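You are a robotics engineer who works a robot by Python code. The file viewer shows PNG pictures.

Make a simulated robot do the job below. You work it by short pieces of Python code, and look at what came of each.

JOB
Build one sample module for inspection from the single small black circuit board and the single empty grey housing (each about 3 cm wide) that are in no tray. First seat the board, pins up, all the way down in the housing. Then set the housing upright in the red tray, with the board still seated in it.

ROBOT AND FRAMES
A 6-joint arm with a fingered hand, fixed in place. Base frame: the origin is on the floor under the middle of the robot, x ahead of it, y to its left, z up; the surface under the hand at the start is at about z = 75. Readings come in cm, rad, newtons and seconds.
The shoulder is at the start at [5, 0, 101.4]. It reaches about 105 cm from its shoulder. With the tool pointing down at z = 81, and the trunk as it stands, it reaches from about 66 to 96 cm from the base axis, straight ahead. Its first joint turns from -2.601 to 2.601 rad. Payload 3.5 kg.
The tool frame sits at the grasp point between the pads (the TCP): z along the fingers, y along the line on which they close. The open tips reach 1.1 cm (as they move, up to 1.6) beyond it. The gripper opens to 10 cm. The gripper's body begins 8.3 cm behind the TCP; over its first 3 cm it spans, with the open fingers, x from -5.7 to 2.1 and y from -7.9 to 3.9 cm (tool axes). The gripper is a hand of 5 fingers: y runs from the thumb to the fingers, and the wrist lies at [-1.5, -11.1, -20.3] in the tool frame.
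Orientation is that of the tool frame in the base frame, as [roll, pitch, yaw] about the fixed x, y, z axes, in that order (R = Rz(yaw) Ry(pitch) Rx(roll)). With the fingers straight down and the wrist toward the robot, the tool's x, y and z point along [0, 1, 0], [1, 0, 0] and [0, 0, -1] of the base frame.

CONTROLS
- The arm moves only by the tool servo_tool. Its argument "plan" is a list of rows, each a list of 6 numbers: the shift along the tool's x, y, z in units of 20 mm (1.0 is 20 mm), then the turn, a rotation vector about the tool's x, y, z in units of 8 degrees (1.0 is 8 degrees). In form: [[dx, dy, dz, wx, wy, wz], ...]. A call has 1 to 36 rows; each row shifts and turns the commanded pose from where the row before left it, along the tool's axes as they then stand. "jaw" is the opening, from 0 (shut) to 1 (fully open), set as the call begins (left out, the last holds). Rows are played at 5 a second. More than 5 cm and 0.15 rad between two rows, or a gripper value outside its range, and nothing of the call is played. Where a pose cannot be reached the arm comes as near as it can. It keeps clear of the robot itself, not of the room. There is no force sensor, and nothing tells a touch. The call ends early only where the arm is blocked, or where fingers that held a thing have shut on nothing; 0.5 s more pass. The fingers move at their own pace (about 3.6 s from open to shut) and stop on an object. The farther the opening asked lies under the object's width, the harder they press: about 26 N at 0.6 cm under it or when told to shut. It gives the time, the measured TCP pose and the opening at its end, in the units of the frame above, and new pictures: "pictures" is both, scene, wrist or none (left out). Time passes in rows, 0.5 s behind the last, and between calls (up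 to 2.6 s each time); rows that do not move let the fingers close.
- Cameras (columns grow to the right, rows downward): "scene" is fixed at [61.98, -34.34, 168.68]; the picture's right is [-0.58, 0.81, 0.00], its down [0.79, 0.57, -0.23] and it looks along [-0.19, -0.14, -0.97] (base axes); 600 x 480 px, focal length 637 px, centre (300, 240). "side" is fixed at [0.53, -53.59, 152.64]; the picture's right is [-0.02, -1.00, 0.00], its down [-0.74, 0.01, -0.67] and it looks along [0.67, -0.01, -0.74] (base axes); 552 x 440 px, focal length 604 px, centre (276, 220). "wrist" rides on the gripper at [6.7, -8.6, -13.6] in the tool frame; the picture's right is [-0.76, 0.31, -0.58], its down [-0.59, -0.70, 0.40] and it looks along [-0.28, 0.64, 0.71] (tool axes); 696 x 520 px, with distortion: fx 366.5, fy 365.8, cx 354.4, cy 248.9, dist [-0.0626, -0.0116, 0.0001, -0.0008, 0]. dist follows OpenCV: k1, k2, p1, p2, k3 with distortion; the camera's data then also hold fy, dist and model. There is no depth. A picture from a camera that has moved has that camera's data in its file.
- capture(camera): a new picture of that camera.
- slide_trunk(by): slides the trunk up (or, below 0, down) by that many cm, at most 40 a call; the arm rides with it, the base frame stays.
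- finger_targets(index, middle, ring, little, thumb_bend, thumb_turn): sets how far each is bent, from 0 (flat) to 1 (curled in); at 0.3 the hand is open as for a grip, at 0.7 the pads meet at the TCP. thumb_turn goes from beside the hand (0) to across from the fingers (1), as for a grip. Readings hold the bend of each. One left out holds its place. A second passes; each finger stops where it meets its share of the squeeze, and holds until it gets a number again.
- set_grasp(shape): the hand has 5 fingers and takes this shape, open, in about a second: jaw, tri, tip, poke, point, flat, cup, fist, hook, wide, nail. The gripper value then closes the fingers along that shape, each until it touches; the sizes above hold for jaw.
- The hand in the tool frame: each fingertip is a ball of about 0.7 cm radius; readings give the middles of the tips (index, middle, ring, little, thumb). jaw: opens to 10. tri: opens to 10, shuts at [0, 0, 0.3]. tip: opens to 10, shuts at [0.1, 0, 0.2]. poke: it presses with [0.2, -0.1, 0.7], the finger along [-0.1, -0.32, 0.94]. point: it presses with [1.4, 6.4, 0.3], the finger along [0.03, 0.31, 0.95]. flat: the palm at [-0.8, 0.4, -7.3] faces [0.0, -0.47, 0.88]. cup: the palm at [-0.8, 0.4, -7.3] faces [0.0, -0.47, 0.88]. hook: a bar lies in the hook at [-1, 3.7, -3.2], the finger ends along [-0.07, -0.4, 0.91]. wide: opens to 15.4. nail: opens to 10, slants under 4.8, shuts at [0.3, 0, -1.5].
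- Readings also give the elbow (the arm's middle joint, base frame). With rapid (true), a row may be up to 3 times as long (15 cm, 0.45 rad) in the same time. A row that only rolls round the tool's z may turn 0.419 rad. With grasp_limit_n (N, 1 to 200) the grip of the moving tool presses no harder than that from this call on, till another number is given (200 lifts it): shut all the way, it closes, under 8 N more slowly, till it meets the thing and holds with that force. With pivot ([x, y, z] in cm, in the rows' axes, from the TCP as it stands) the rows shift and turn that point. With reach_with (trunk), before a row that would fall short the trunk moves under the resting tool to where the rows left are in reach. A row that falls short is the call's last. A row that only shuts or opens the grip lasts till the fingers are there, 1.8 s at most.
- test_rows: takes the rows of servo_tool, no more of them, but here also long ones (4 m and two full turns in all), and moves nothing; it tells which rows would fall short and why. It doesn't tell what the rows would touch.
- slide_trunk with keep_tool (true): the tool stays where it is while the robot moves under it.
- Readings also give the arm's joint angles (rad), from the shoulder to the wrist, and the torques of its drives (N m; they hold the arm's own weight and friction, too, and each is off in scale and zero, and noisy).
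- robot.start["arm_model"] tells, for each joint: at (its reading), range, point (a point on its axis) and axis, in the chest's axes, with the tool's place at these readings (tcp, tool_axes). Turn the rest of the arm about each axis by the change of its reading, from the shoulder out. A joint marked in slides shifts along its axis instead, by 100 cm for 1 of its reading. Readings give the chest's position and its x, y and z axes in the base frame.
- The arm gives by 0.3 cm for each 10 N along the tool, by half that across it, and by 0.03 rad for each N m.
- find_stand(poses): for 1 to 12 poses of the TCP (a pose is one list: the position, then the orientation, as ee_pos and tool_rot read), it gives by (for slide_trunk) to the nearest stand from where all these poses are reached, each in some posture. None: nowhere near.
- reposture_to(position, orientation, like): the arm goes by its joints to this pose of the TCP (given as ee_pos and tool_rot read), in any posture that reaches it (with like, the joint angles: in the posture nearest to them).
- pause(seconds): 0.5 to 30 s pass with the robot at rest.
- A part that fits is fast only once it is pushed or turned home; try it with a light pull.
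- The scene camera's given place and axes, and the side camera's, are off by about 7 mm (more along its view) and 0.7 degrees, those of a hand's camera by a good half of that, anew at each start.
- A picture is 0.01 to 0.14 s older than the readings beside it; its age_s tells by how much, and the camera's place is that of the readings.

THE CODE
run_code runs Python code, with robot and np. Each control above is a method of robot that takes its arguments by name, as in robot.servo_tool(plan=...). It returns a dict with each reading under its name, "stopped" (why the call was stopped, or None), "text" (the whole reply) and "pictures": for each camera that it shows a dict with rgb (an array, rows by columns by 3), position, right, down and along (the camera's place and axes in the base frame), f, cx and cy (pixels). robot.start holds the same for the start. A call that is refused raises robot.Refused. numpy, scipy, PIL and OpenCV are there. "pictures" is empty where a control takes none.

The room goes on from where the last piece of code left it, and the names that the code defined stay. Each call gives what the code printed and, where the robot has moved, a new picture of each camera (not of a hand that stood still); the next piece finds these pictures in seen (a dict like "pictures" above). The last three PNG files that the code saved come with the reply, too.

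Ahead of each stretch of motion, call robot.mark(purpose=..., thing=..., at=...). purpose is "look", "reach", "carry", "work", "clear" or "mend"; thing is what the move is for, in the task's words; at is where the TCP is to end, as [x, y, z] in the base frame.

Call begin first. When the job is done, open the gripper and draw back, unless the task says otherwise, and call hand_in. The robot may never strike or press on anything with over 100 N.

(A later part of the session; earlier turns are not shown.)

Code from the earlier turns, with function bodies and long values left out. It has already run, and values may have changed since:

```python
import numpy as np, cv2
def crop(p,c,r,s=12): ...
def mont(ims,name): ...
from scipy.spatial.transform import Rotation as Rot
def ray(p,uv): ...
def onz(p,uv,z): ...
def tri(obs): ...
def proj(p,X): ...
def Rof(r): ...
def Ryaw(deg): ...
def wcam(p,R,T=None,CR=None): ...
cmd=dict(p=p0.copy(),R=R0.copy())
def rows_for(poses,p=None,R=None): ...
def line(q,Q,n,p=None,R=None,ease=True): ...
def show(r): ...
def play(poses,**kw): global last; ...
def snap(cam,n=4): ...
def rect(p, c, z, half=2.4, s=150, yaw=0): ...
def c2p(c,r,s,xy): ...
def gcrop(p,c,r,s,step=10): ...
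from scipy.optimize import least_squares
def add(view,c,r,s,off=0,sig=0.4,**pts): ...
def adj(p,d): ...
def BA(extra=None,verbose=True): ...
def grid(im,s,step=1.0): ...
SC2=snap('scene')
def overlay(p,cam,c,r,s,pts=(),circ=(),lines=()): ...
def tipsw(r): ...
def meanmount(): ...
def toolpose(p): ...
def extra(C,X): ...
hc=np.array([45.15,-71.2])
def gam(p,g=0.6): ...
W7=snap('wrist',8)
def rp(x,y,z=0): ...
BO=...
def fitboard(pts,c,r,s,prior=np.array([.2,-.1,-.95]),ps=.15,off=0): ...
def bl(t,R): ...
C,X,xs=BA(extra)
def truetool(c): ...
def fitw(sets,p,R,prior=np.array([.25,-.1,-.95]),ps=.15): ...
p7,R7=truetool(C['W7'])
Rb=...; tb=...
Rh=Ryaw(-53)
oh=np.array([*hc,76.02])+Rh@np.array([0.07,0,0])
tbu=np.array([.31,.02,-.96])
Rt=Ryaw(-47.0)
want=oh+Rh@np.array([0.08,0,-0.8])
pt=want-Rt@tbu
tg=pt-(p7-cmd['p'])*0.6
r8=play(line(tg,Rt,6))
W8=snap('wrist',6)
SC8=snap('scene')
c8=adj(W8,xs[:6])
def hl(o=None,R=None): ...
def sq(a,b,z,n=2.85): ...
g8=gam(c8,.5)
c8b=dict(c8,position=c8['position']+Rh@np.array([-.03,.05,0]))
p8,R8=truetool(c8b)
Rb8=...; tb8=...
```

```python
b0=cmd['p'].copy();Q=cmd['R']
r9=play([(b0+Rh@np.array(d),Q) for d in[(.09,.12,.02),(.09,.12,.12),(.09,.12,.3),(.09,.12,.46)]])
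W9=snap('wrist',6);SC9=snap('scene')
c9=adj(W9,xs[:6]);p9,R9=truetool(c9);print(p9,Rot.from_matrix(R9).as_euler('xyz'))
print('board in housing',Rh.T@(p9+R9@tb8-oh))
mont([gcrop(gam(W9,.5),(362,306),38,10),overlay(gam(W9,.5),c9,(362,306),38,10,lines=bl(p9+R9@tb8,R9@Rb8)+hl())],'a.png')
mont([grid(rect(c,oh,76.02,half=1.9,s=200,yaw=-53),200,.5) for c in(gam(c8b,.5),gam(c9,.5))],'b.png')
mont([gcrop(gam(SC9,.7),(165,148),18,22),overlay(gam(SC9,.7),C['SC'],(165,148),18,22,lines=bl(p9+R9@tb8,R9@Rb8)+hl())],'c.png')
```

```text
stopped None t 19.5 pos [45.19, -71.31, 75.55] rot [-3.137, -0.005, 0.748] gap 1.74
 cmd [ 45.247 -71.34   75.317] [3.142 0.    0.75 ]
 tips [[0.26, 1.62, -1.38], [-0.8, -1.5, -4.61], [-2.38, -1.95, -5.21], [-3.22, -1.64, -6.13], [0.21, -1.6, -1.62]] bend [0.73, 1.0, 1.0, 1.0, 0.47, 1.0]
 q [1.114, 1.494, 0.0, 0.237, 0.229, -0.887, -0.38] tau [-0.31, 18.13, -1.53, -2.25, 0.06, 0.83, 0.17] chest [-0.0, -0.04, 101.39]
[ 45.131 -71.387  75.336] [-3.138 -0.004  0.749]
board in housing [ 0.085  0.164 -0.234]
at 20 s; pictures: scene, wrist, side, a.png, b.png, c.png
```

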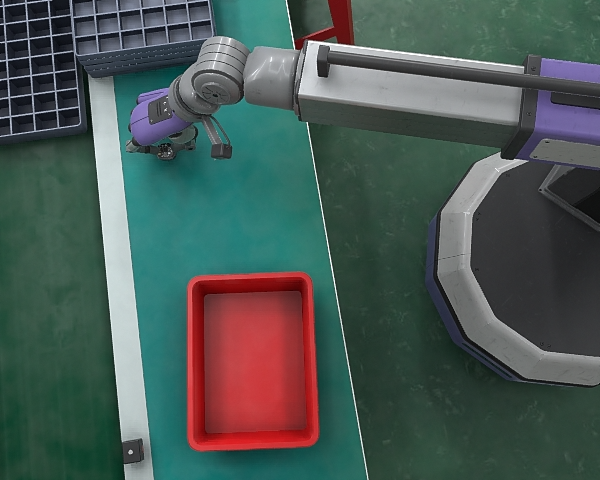

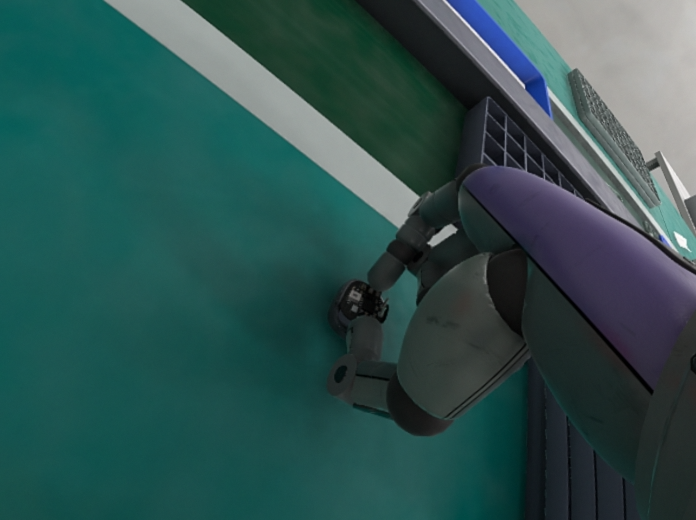

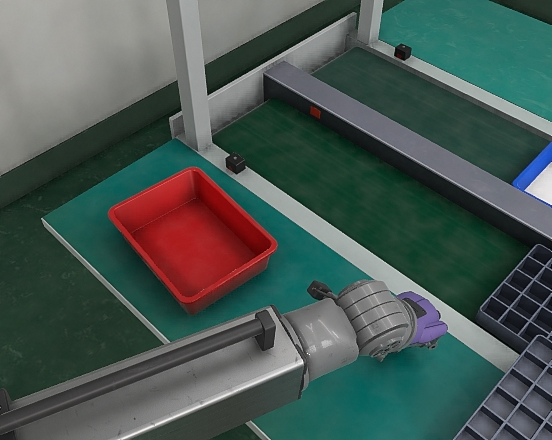

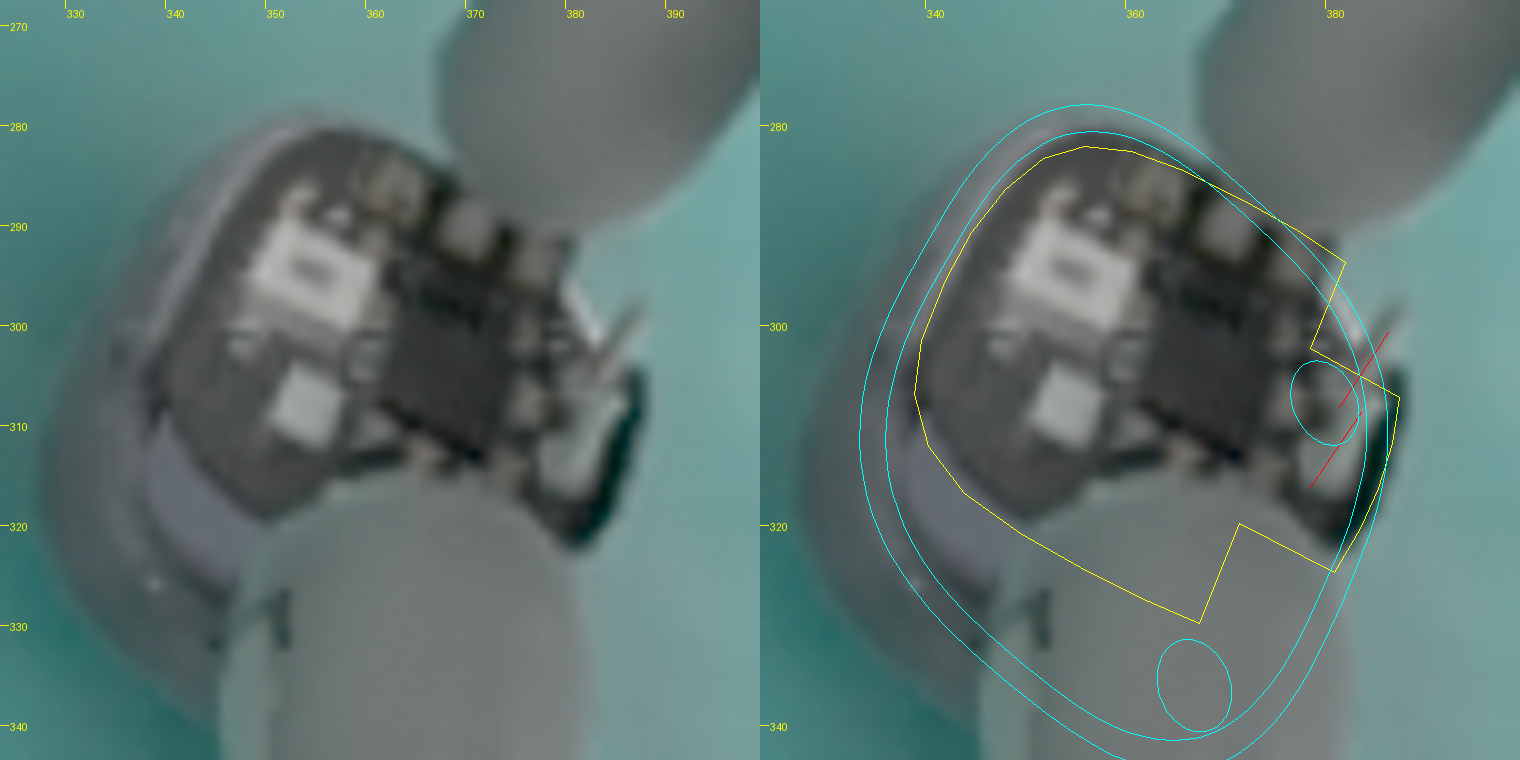

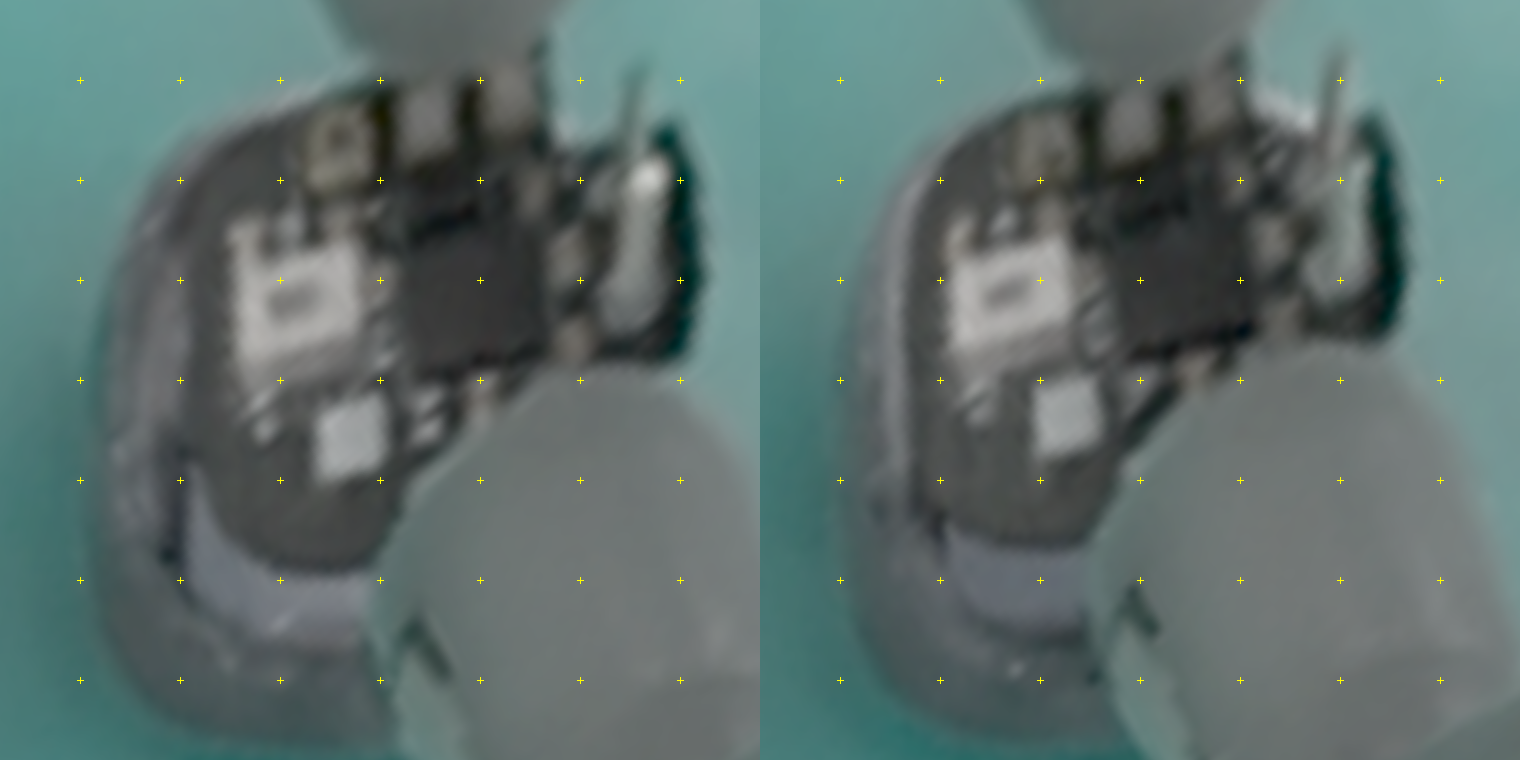

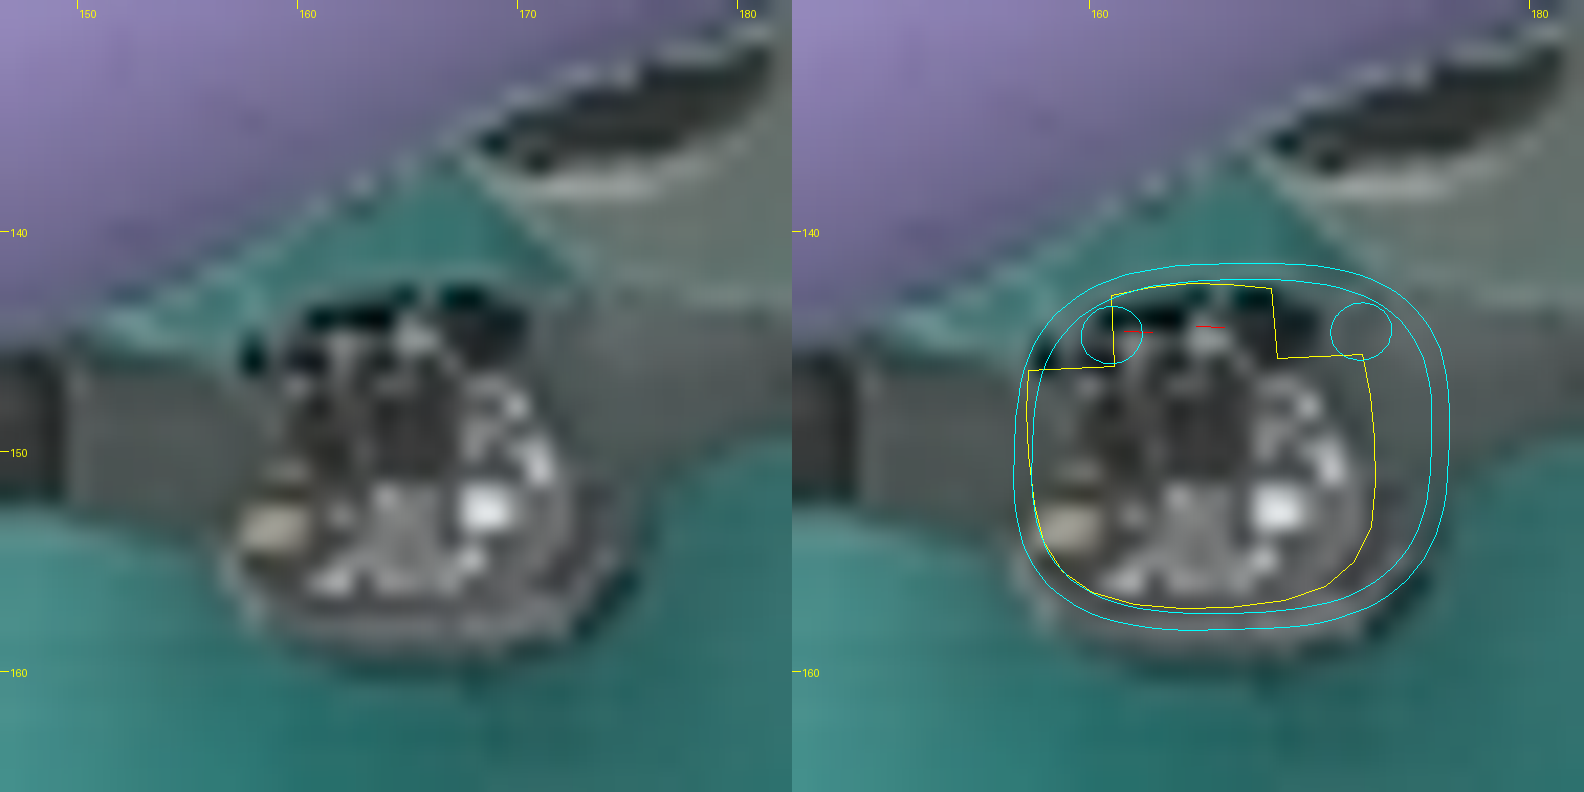

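```python
tb9,Rb9=fitw([(c9,(362,306),38,10,0,.35,dict(led=(312,271),xtal=(307,407),pinB=(567,467),ptB=(618,395),ptA=(643,312),ca=(532,405),cb=(525,336),cc=(510,476),cd=(425,460),ce=(242,346))),
 (C['SC'],(165,148),18,22,0,.3,dict(xtal=(486,510),chip=(410,435),chip2=(325,440),s1=(268,528)))],p9,R9,prior=np.array([.3,0,-1.0]),ps=.1)
print('board in old housing',Rh.T@(p9+R9@tb9-oh),Rot.from_matrix(Rh.T@R9@Rb9).as_euler('ZXY',degrees=True))
def grn(p):
    a=p['rgb'].astype(float);g=(a[...,1]-a[...,0])/(a[...,1]+a[...,0]+1);g=np.clip(g*500+20,0,255).astype(np.uint8)
    return dict(p,rgb=np.dstack([g]*3))
mont([overlay(grn(s_),C['SC'],(166,150),14,18,lines=hl()) for s_ in(SC2,SC8,SC9)],'a.png')
mont([overlay(gam(s_,.7),C['SC'],(166,150),14,18,lines=hl()[:1]) for s_ in(SC2,SC8,SC9)],'b.png')
base=lambda o=oh,R=Rh:[(o+sq(1.37,1.53,z)@R.T,'red') for z in(0,.8)]
mont([overlay(grn(W7),C['W7'],(318,326),38,7,lines=base()),overlay(grn(W8),c8b,(356,308),38,7,lines=base()),overlay(grn(W9),c9,(360,308),38,7,lines=base())],'c.png')
```

```text
pos [ 0.291  0.115 -1.004] rot deg [  8.412 -18.162   3.4  ] sd [0.024 0.028 0.041] [1.438 1.149 0.895] cost 19.962628468067088
[-0.1  1.1 -0.   1.1 -1.1  0.1  0.2 -0.3  0.   0.4 -0.4 -0.3  0.  -0.1
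 -2.  -0.   0.6 -1.2 -0.8 -1.5  0.5  0.3  0.9  0.5 -2.3  0.  -2.5  0.1
 -0.3  0.8 -1.9]
board in old housing [ 0.1    0.226 -0.321] [ -1.248   7.965 -18.291]
at 20 s; pictures: a.png, b.png, c.png
```

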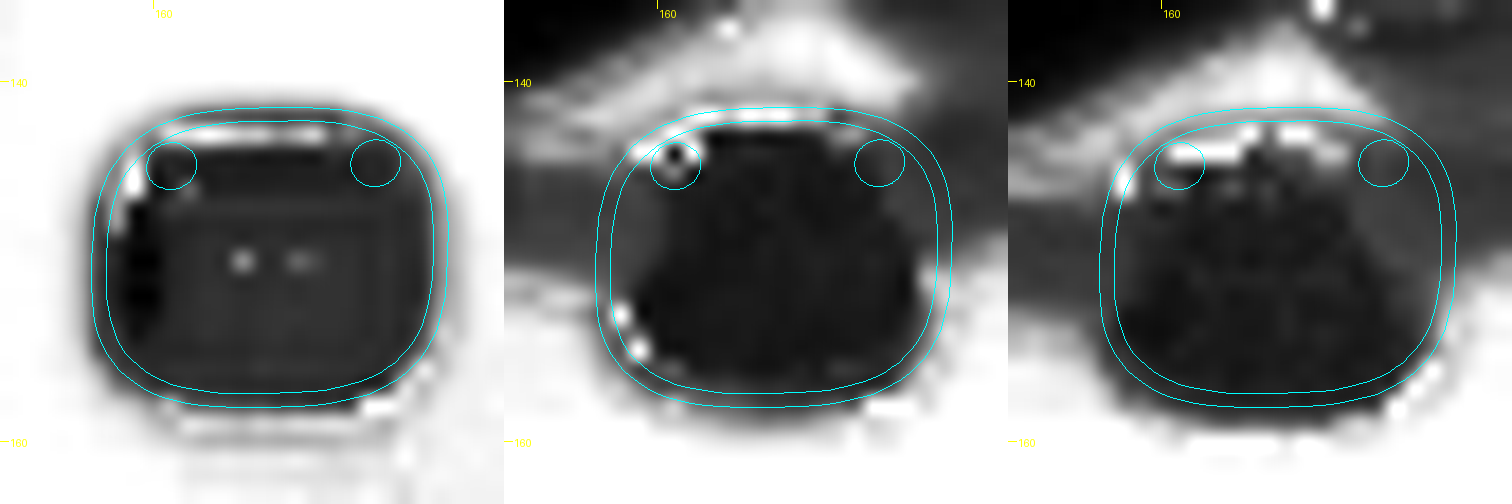

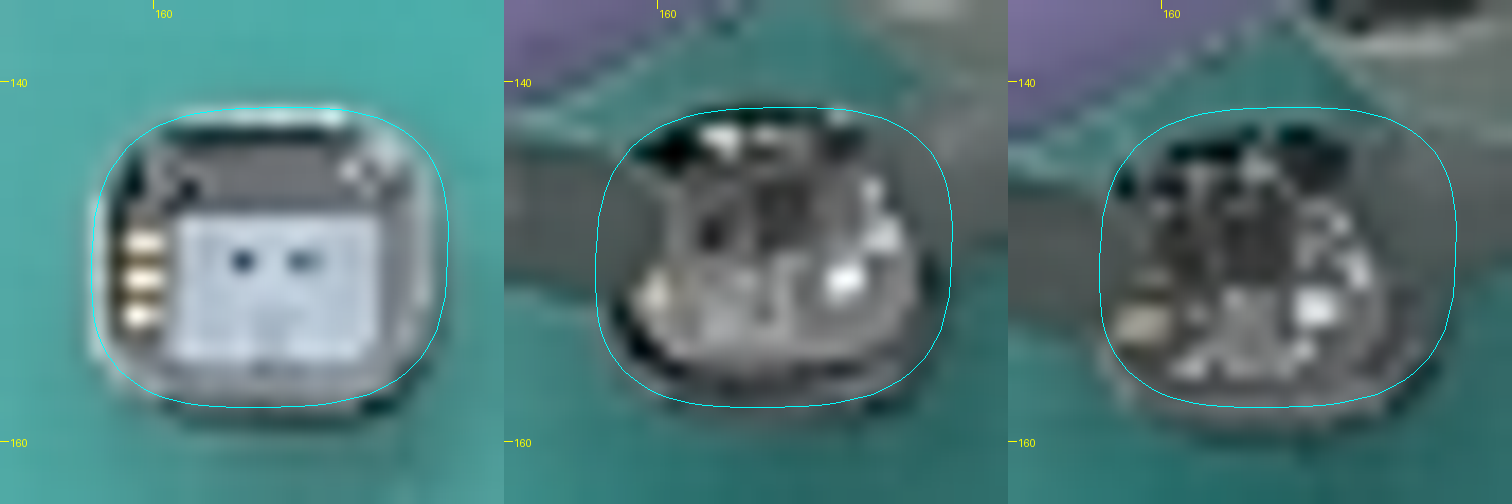

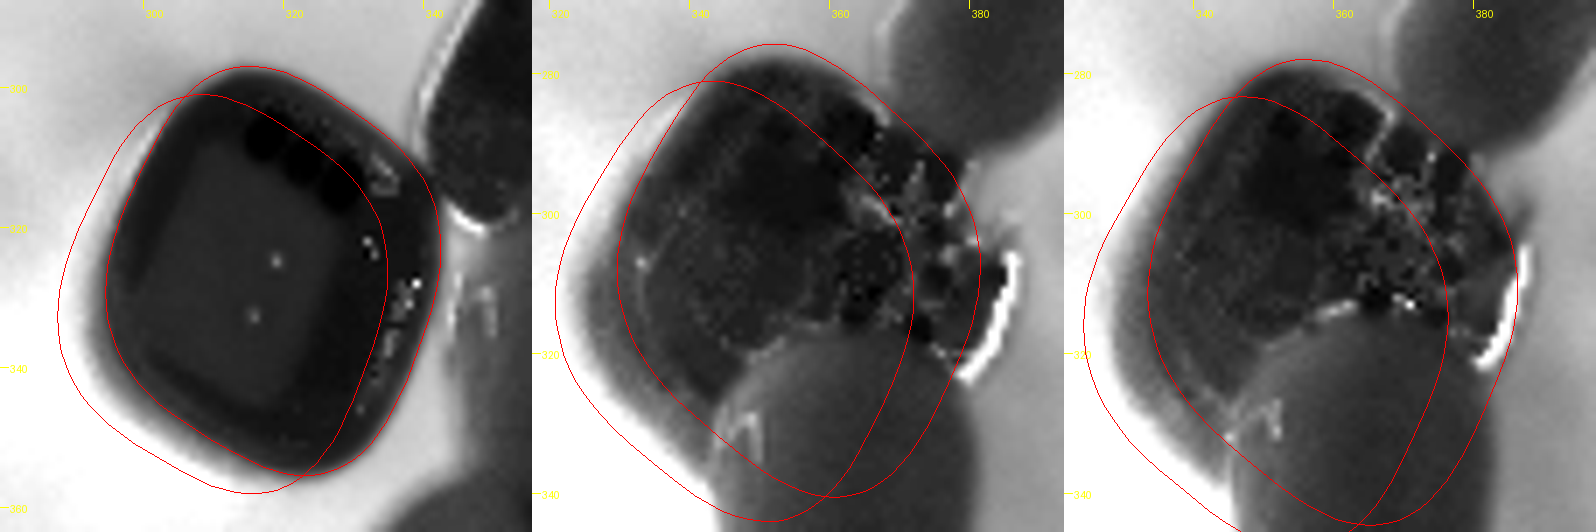

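```python
from scipy.ndimage import gaussian_filter,map_coordinates
def align(ref,cur,verbose=True):
    # ref: adjusted camera with rgb; cur: first guess. bench texture + grid points
    g=np.arange(-16,16,.12);U,V=np.meshgrid(g+10,g-4)
    Xw=(oh+np.stack([U,V,np.full_like(U,.82)],2)@Rh.T).reshape(-1,3)
    def samp(c,im):
        uv=proj(c,Xw);return map_coordinates(im,[uv[:,1],uv[:,0]],order=1,mode='nearest').reshape(U.shape),uv
    def msk(c):
        a=c['rgb'].astype(float);m=((a[...,1]-a[...,0])/(a[...,1]+a[...,0]+1)>.25)&(a[...,2]>.8*a[...,1])
        m=cv2.erode(np.pad(m.astype(np.uint8),1),np.ones((25,25),np.uint8))[1:-1,1:-1].astype(float)
        v,uv=samp(c,m);return (v>.99)&((Xw-c['position'])@c['along']>5).reshape(U.shape)
    M=msk(ref)&msk(cur)&(U>5.5);Mf=M.astype(float)
    def bp(a): return gaussian_filter(a*Mf,1.2)/(gaussian_filter(Mf,1.2)+1e-6)-gaussian_filter(a*Mf,6)/(gaussian_filter(Mf,6)+1e-6)
    L=lambda c:gaussian_filter(np.log(c['rgb'][...,1].astype(float)+c['rgb'][...,2]+1),1)
    A=bp(samp(ref,L(ref))[0]);Ic=L(cur);M2=cv2.erode(M.astype(np.uint8),np.ones((13,13),np.uint8))>0
    gr=lambda c:cv2.cvtColor(c['rgb'],cv2.COLOR_RGB2GRAY)
    G=np.array([X[k] for k in('g40','g41','g30','g31','g20')]);u0=proj(ref,G).astype(np.float32);u1=proj(cur,G).astype(np.float32)
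    g0,g1=gr(ref),gr(cur);g1=np.clip(g1*(g0[:160,400:520].mean()/g1[:160,400:520].mean()),0,255).astype(np.uint8)
    u1,_,_=cv2.calcOpticalFlowPyrLK(g0,g1,u0,u1.copy(),winSize=(13,13),maxLevel=0,flags=cv2.OPTFLOW_USE_INITIAL_FLOW)
    sc=np.array([1,1,1,.03,.03,.03]);sg=(bp(samp(cur,Ic)[0])-A)[M2].std()*4
    def f(x):
        x=(x-1)*sc;c=adj(cur,x);return np.r_[(bp(samp(c,Ic)[0])-A)[M2]/sg,(proj(c,G)-u1).ravel()/.3,x[:3]/.12,x[3:]/.003]
    s=least_squares(f,np.ones(6),diff_step=.01);c=adj(cur,(s.x-1)*sc)
    if verbose:print('corr',np.corrcoef(A[M2],bp(samp(c,Ic)[0])[M2])[0,1],'d',(s.x-1)*sc,'sd',np.sqrt(np.diag(np.linalg.inv(s.jac.T@s.jac)))*sc)
    return c
c8a=align(C['W7'],c8);c9a=align(c8a,c9);c9b=align(C['W7'],c9)
for n_,c in(('8 raw',c8),('8b',c8b),('8a',c8a),('9raw',c9),('9a',c9a),('9b',c9b)):
    p,R=truetool(c);print(n_,Rh.T@(p-oh),Rot.from_matrix(R).as_euler('xyz'))
mont([grid(rect(c,oh,76.02,half=1.9,s=200,yaw=-53),200,.5) for c in(gam(c8a,.5),gam(c9a,.5))],'b.png')
```

```text
corr 0.3915648655157805 d [ 0.124  0.041 -0.016  0.003 -0.002  0.   ] sd [0.056 0.047 0.046 0.002 0.002 0.002]
corr 0.9389930489029367 d [ 0.071  0.086 -0.273  0.005 -0.004  0.002] sd [0.035 0.036 0.028 0.002 0.001 0.001]
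corr 0.3982513580340687 d [ 0.036 -0.029 -0.123  0.003 -0.001  0.001] sd [0.053 0.047 0.043 0.002 0.002 0.002]
8 raw [-0.264 -0.182  0.269] [-3.139 -0.005  0.749]
8b [-0.294 -0.132  0.269] [-3.139 -0.005  0.749]
8a [-0.325 -0.147  0.209] [-3.14  -0.007  0.751]
9raw [-0.198  0.137  0.684] [-3.138 -0.004  0.749]
9a [-0.141 -0.03   0.496] [-3.14  -0.009  0.752]
9b [-0.133  0.12   0.561] [-3.14  -0.006  0.75 ]
at 20 s; pictures: b.png
```

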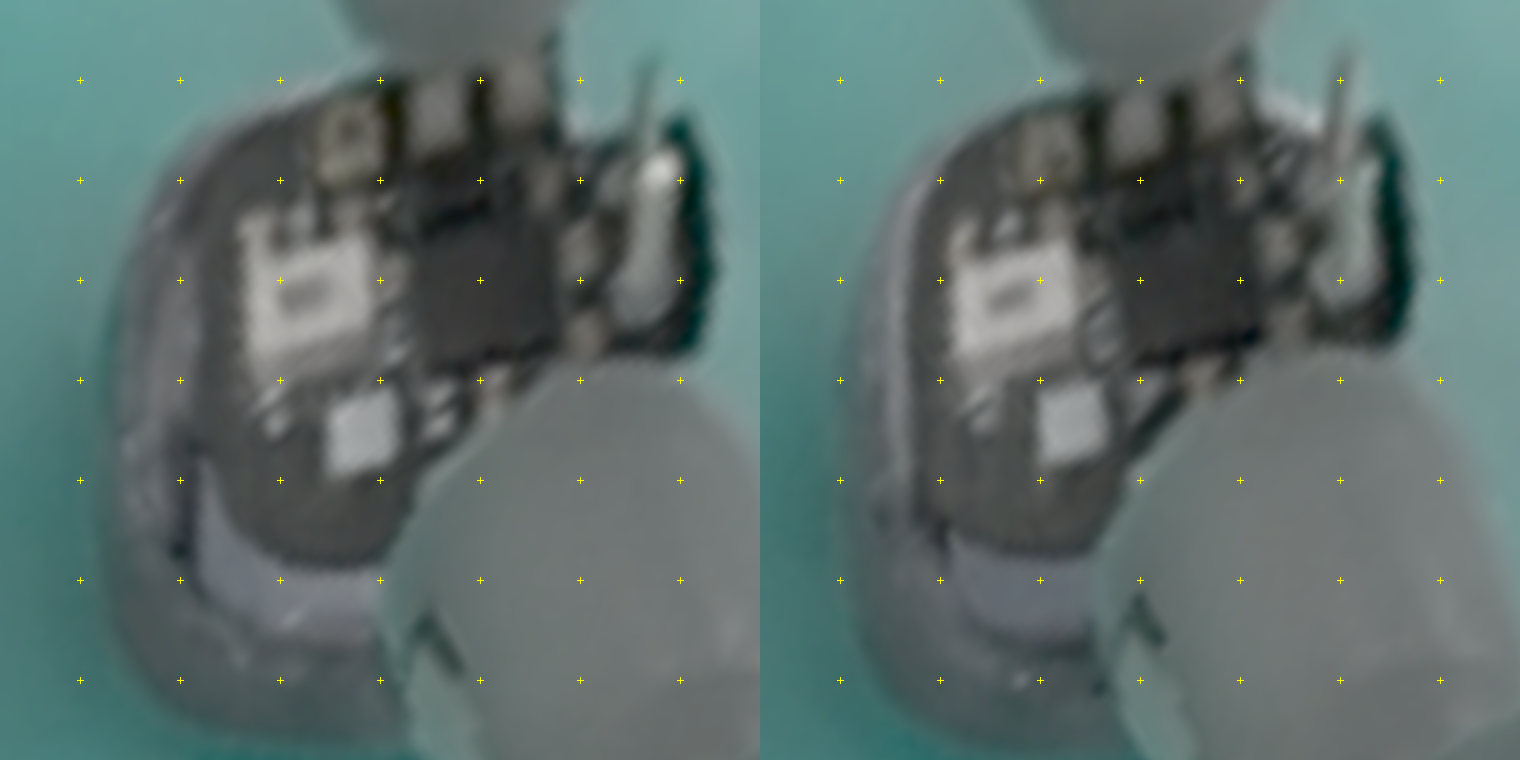

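```python
p9,R9=truetool(c9a)
tb9,Rb9=fitw([(c9a,(362,306),38,10,0,.35,dict(led=(312,271),xtal=(307,407),pinB=(567,467),ptB=(618,395),ptA=(643,312),ca=(532,405),cb=(525,336),cc=(510,476),cd=(425,460),ce=(242,346))),
 (C['SC'],(165,148),18,22,0,.3,dict(xtal=(486,510),chip=(410,435),chip2=(325,440),s1=(268,528)))],p9,R9,prior=np.array([.3,0,-1.0]),ps=.1)
print('board in old housing',Rh.T@(p9+R9@tb9-oh),Rot.from_matrix(Rh.T@R9@Rb9).as_euler('ZXY',degrees=True))
O=((p9+(tb9+BO@Rb9.T)@R9.T)-oh)@Rh;print(O[[0,2,5,8,9,12,15,17,19,23]])
print('tips',(p9+np.array(r9['fingertips'])[[0,4]]@R9.T-oh)@Rh)
def en(p,lo=20,hi=120):
    return dict(p,rgb=np.clip((p['rgb'].astype(float)-lo)/(hi-lo)*255,0,255).astype(np.uint8))
W9h=snap('wrist',12)
mont([grid(rect(en(c,5,100),oh,76.02,half=1.9,s=200,yaw=-53),200,.5) for c in(c8a,dict(c9a,rgb=W9h['rgb']))],'a.png')
mont([grid(rect(en(dict(C['SC'],rgb=s_['rgb']),10,160),oh,76.02,half=1.9,s=140,yaw=-53),140,.5) for s_ in(SC2,SC8,SC9)],'b.png')
```

```text
pos [ 0.208  0.229 -0.856] rot deg [  7.623 -18.289   3.354] sd [0.037 0.046 0.064] [1.413 1.226 0.911] cost 35.67460931355591
[-0.9  2.3  1.4  1.7 -0.9  0.6  0.1 -0.5 -0.4 -0.2 -0.3 -0.7  0.2 -0.
 -2.3  0.1  0.3 -1.3 -1.1 -1.4  0.2  1.   0.9  1.5 -3.   0.9 -3.1  0.9
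 -1.   1.5 -2.6]
board in old housing [ 0.082  0.178 -0.361] [ -1.63    7.09  -18.063]
[[-0.433  1.427 -0.389]
 [ 0.125  1.427 -0.203]
 [ 0.904  1.184  0.027]
 [ 1.161  0.315  0.013]
 [ 1.155 -0.031 -0.029]
 [ 0.865 -0.927 -0.228]
 [ 0.054 -1.065 -0.513]
 [-0.502 -0.984 -0.689]
 [-0.95  -0.327 -0.762]
 [-0.917  0.829 -0.618]]
tips [[ 0.277  1.557 -0.883]
 [-0.117 -1.638 -1.128]]
at 20 s; pictures: a.png, b.png
```

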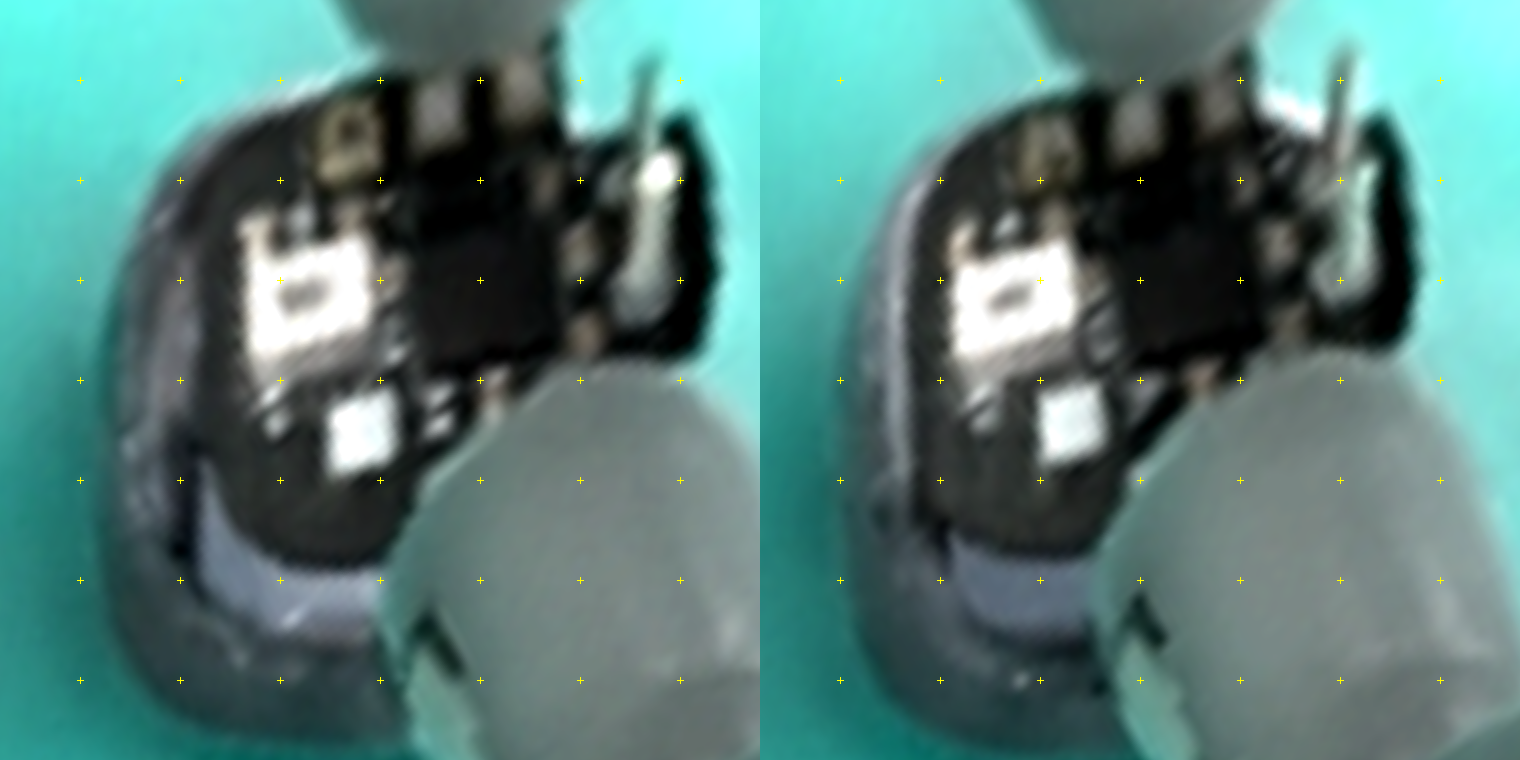

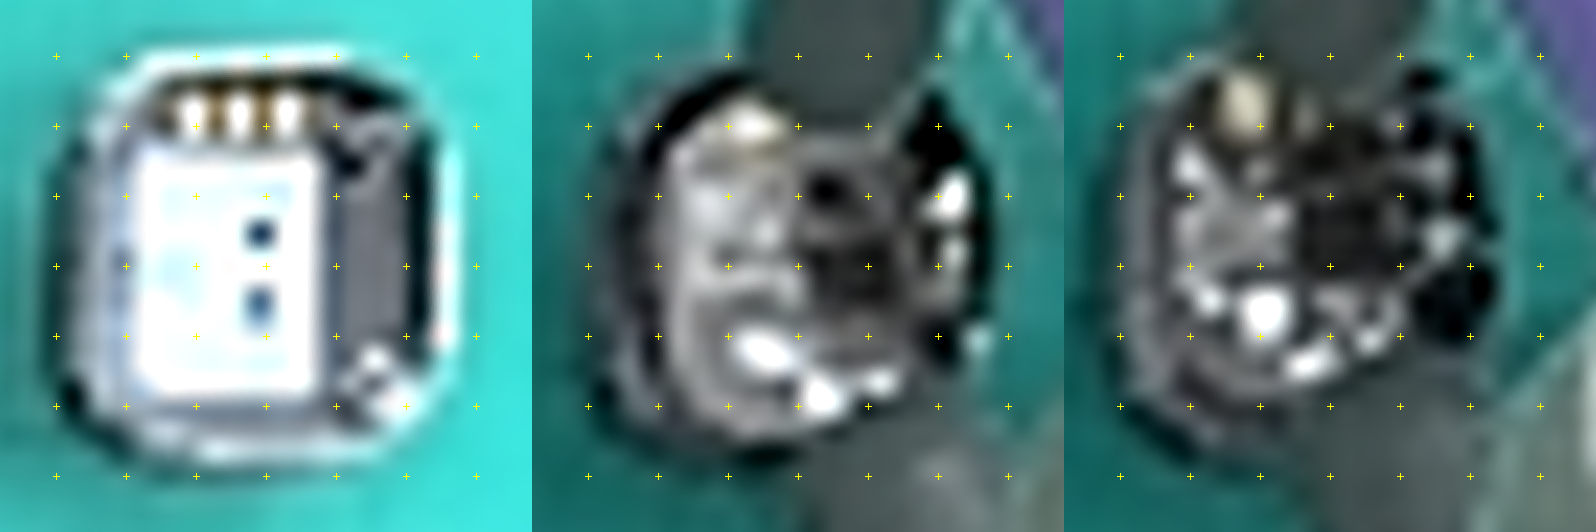

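```python
b0=cmd['p'].copy();Q=cmd['R']
r10=play([(b0+Rh@np.array(d),Q) for d in[(-.02,-.15,.0),(-.02,-.15,.06),(-.02,-.15,.18)]])
W10=snap('wrist',8);SC10=snap('scene',6)
c10=align(c9a,adj(W10,xs[:6]));p10,R10=truetool(c10);print(Rh.T@(p10-oh),Rot.from_matrix(R10).as_euler('xyz'))
tb9u=np.array([.27,.15,-.97])
print('board in housing',Rh.T@(p10+R10@tb9u-oh))
mont([gcrop(gam(W10,.5),(362,306),38,10),overlay(gam(W10,.5),c10,(362,306),38,10,lines=bl(p10+R10@tb9u,R10@Rb9)+hl())],'a.png')
mont([grid(rect(en(c,5,100),oh,76.02,half=1.9,s=200,yaw=-53),200,.5) for c in(c9a,c10)],'b.png')
mont([gcrop(gam(SC10,.7),(165,148),18,22),overlay(gam(SC10,.7),C['SC'],(165,148),18,22,lines=bl(p10+R10@tb9u,R10@Rb9)+hl())],'c.png')
```

```text
stopped None t 20.4 pos [45.22, -71.21, 75.17] rot [-3.138, -0.005, 0.748] gap 1.74
 cmd [ 45.14  -71.232  75.137] [3.142 0.    0.75 ]
 tips [[0.26, 1.62, -1.38], [-0.8, -1.5, -4.61], [-2.38, -1.95, -5.21], [-3.22, -1.64, -6.13], [0.21, -1.6, -1.62]] bend [0.73, 1.0, 1.0, 1.0, 0.47, 1.0]
 q [1.115, 1.491, 0.0, 0.236, 0.23, -0.883, -0.382] tau [0.08, 17.95, -1.51, -2.49, 0.1, 0.76, 0.11] chest [-0.0, -0.04, 101.39]
corr 0.9467215329277665 d [ 0.069 -0.008 -0.213 -0.    -0.004 -0.002] sd [0.025 0.035 0.022 0.002 0.001 0.001]
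[-0.152 -0.094  0.613] [-3.135 -0.006  0.751]
board in housing [ 0.127  0.034 -0.358]
at 20 s; pictures: scene, wrist, side, a.png, b.png, c.png
```

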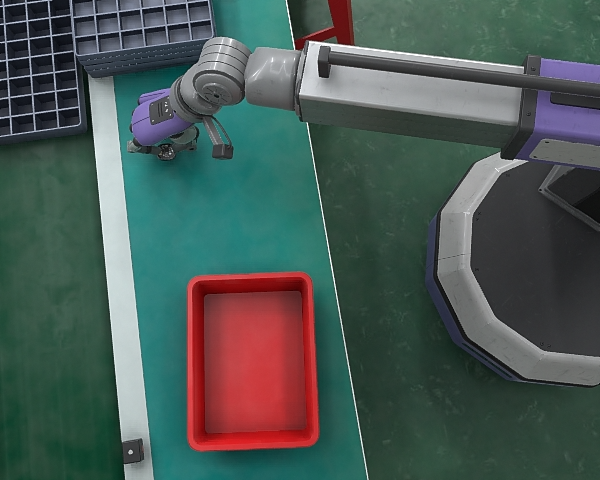

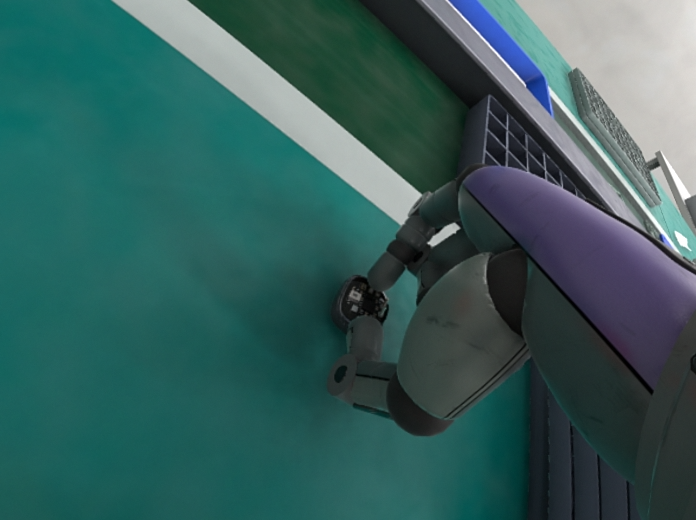

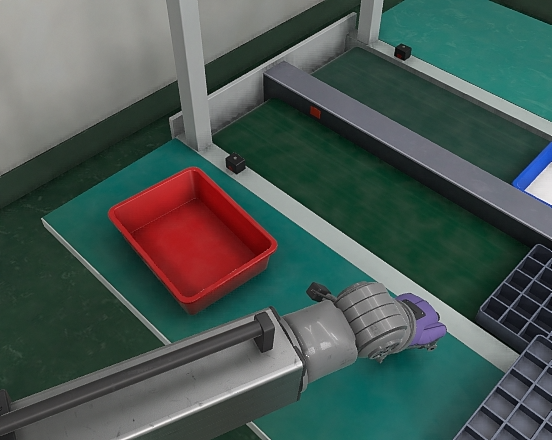

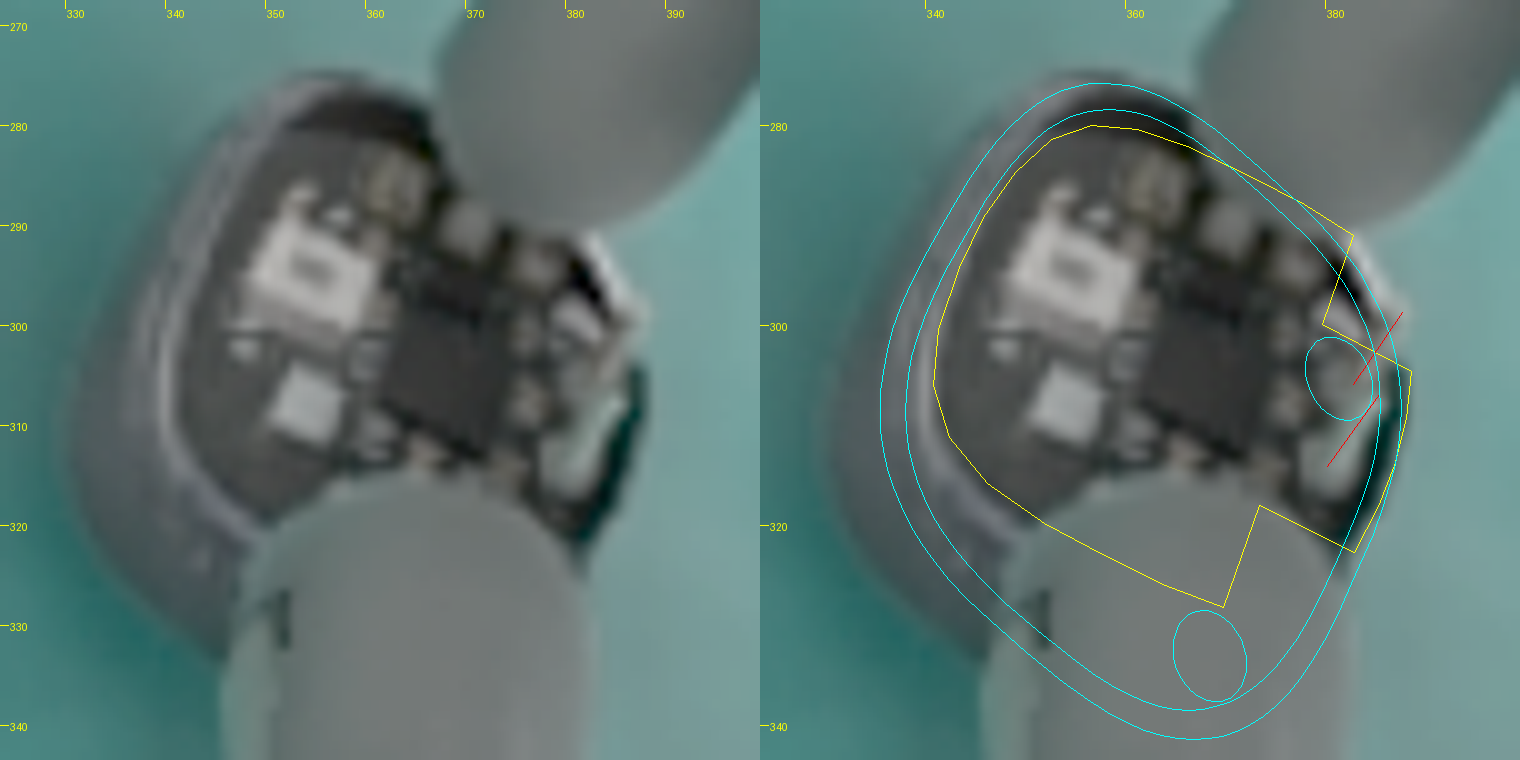

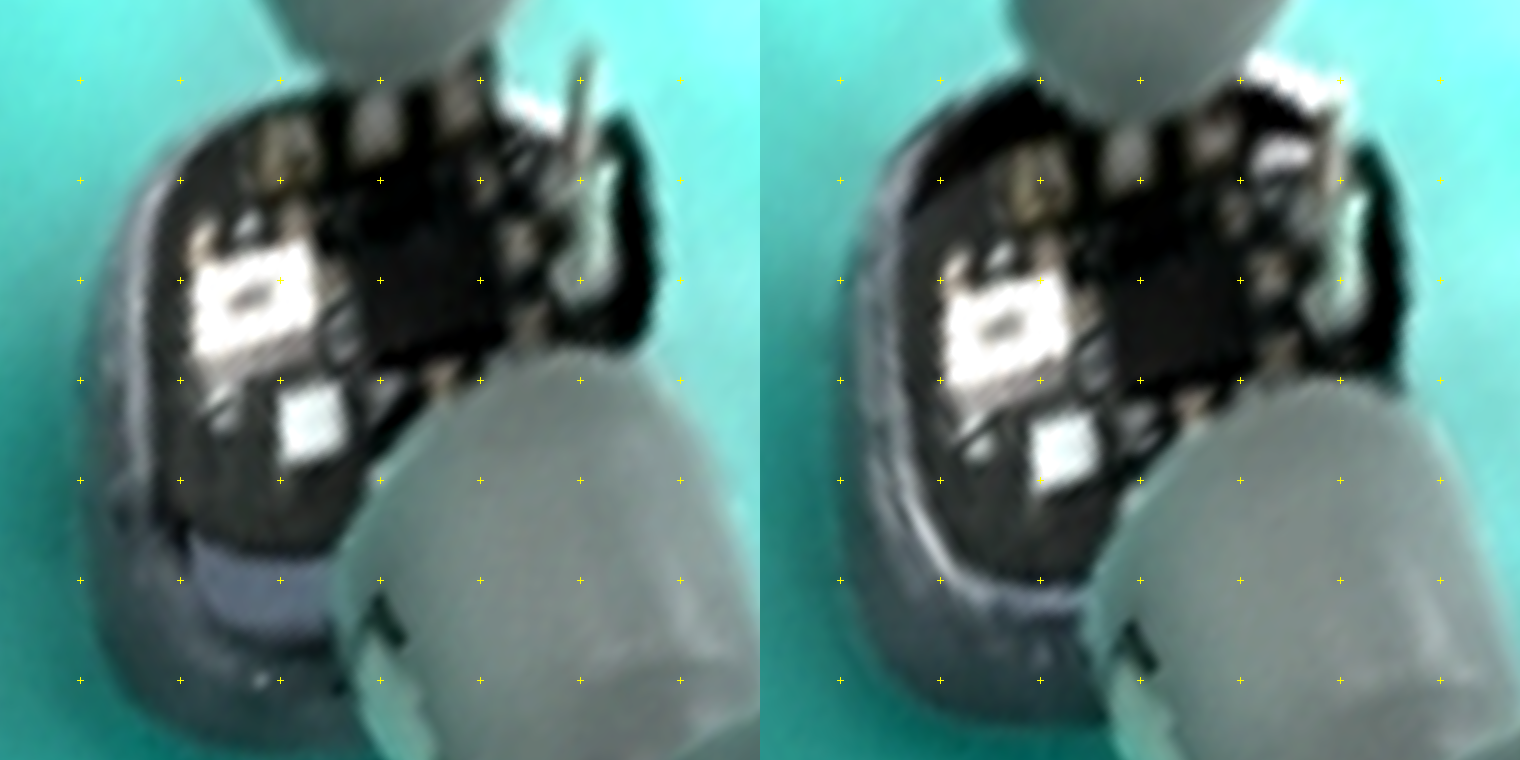

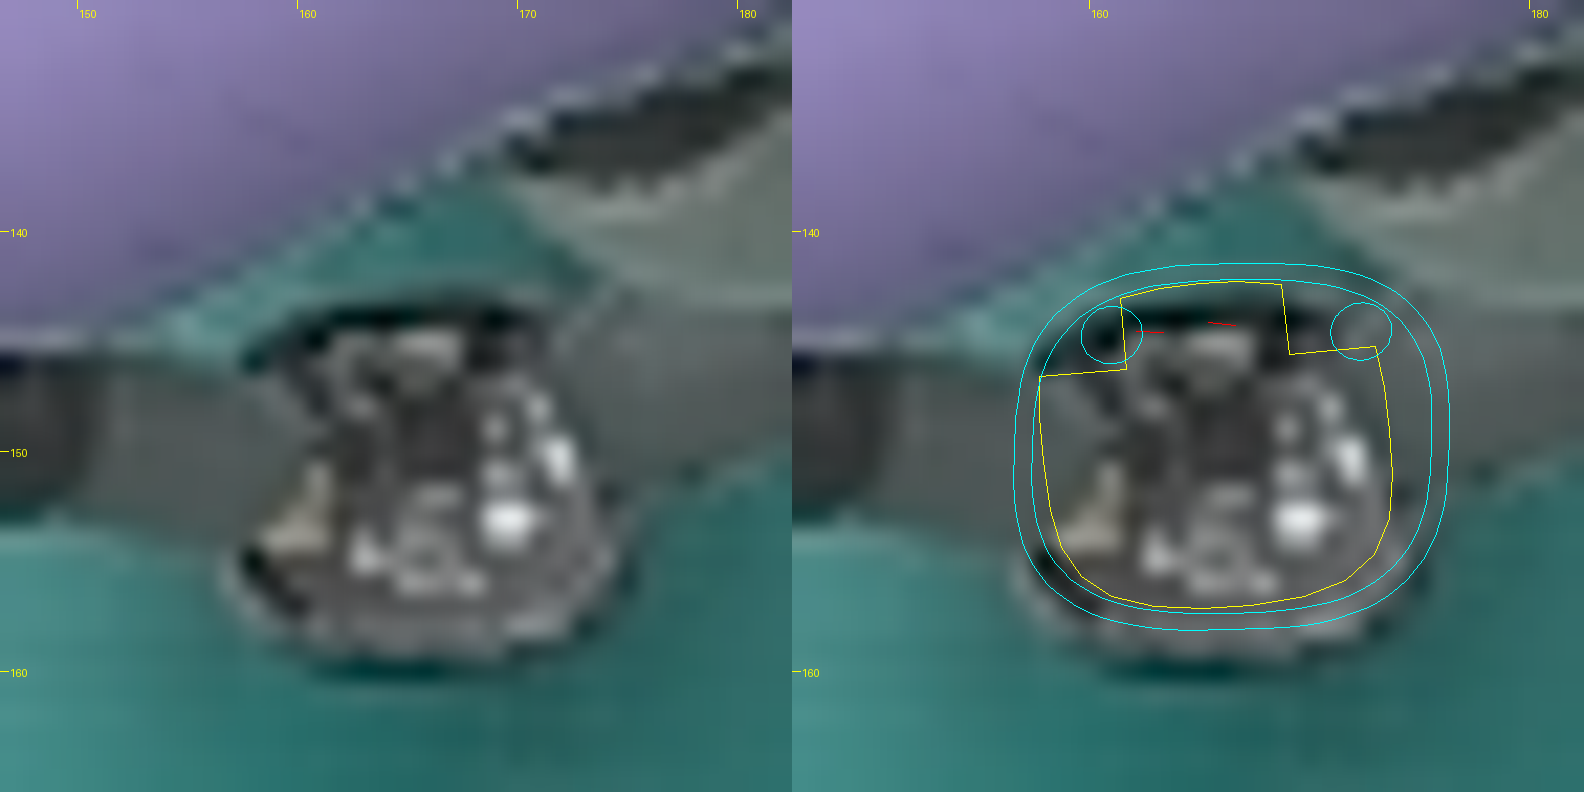

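```python
robot.mark(purpose='work',thing='black circuit board',at=[float(v) for v in cmd['p']])
r11=play([(cmd['p'],cmd['R'])]*2,jaw=0.28)
W11=snap('wrist',8);SC11=snap('scene',6)
c11=dict(c10,rgb=W11['rgb'])
mont([gcrop(gam(W10,.5),(362,306),38,10),gcrop(gam(W11,.5),(362,306),38,10)],'a.png')
mont([grid(rect(en(c,5,100),oh,76.02,half=1.9,s=200,yaw=-53),200,.5) for c in(c10,c11)],'b.png')
mont([gcrop(gam(SC10,.7),(165,148),18,22),gcrop(gam(SC11,.7),(165,148),18,22)],'c.png')
```

```text
stopped None t 22.2 pos [45.22, -71.21, 75.15] rot [-3.138, -0.005, 0.748] gap 2.82
 cmd [ 45.14  -71.232  75.137] [3.142 0.    0.75 ]
 tips [[0.19, 2.22, -1.37], [-0.77, -1.35, -3.7], [-2.29, -1.74, -4.27], [-3.25, -1.56, -5.19], [0.23, -2.19, -1.64]] bend [0.7, 0.94, 0.95, 0.97, 0.47, 1.0]
 q [1.115, 1.491, 0.0, 0.236, 0.23, -0.883, -0.382] tau [0.09, 18.21, -1.61, -2.51, 0.13, 0.78, 0.12] chest [-0.0, -0.04, 101.39]
at 22 s; pictures: scene, wrist, side, a.png, b.png, c.png
```

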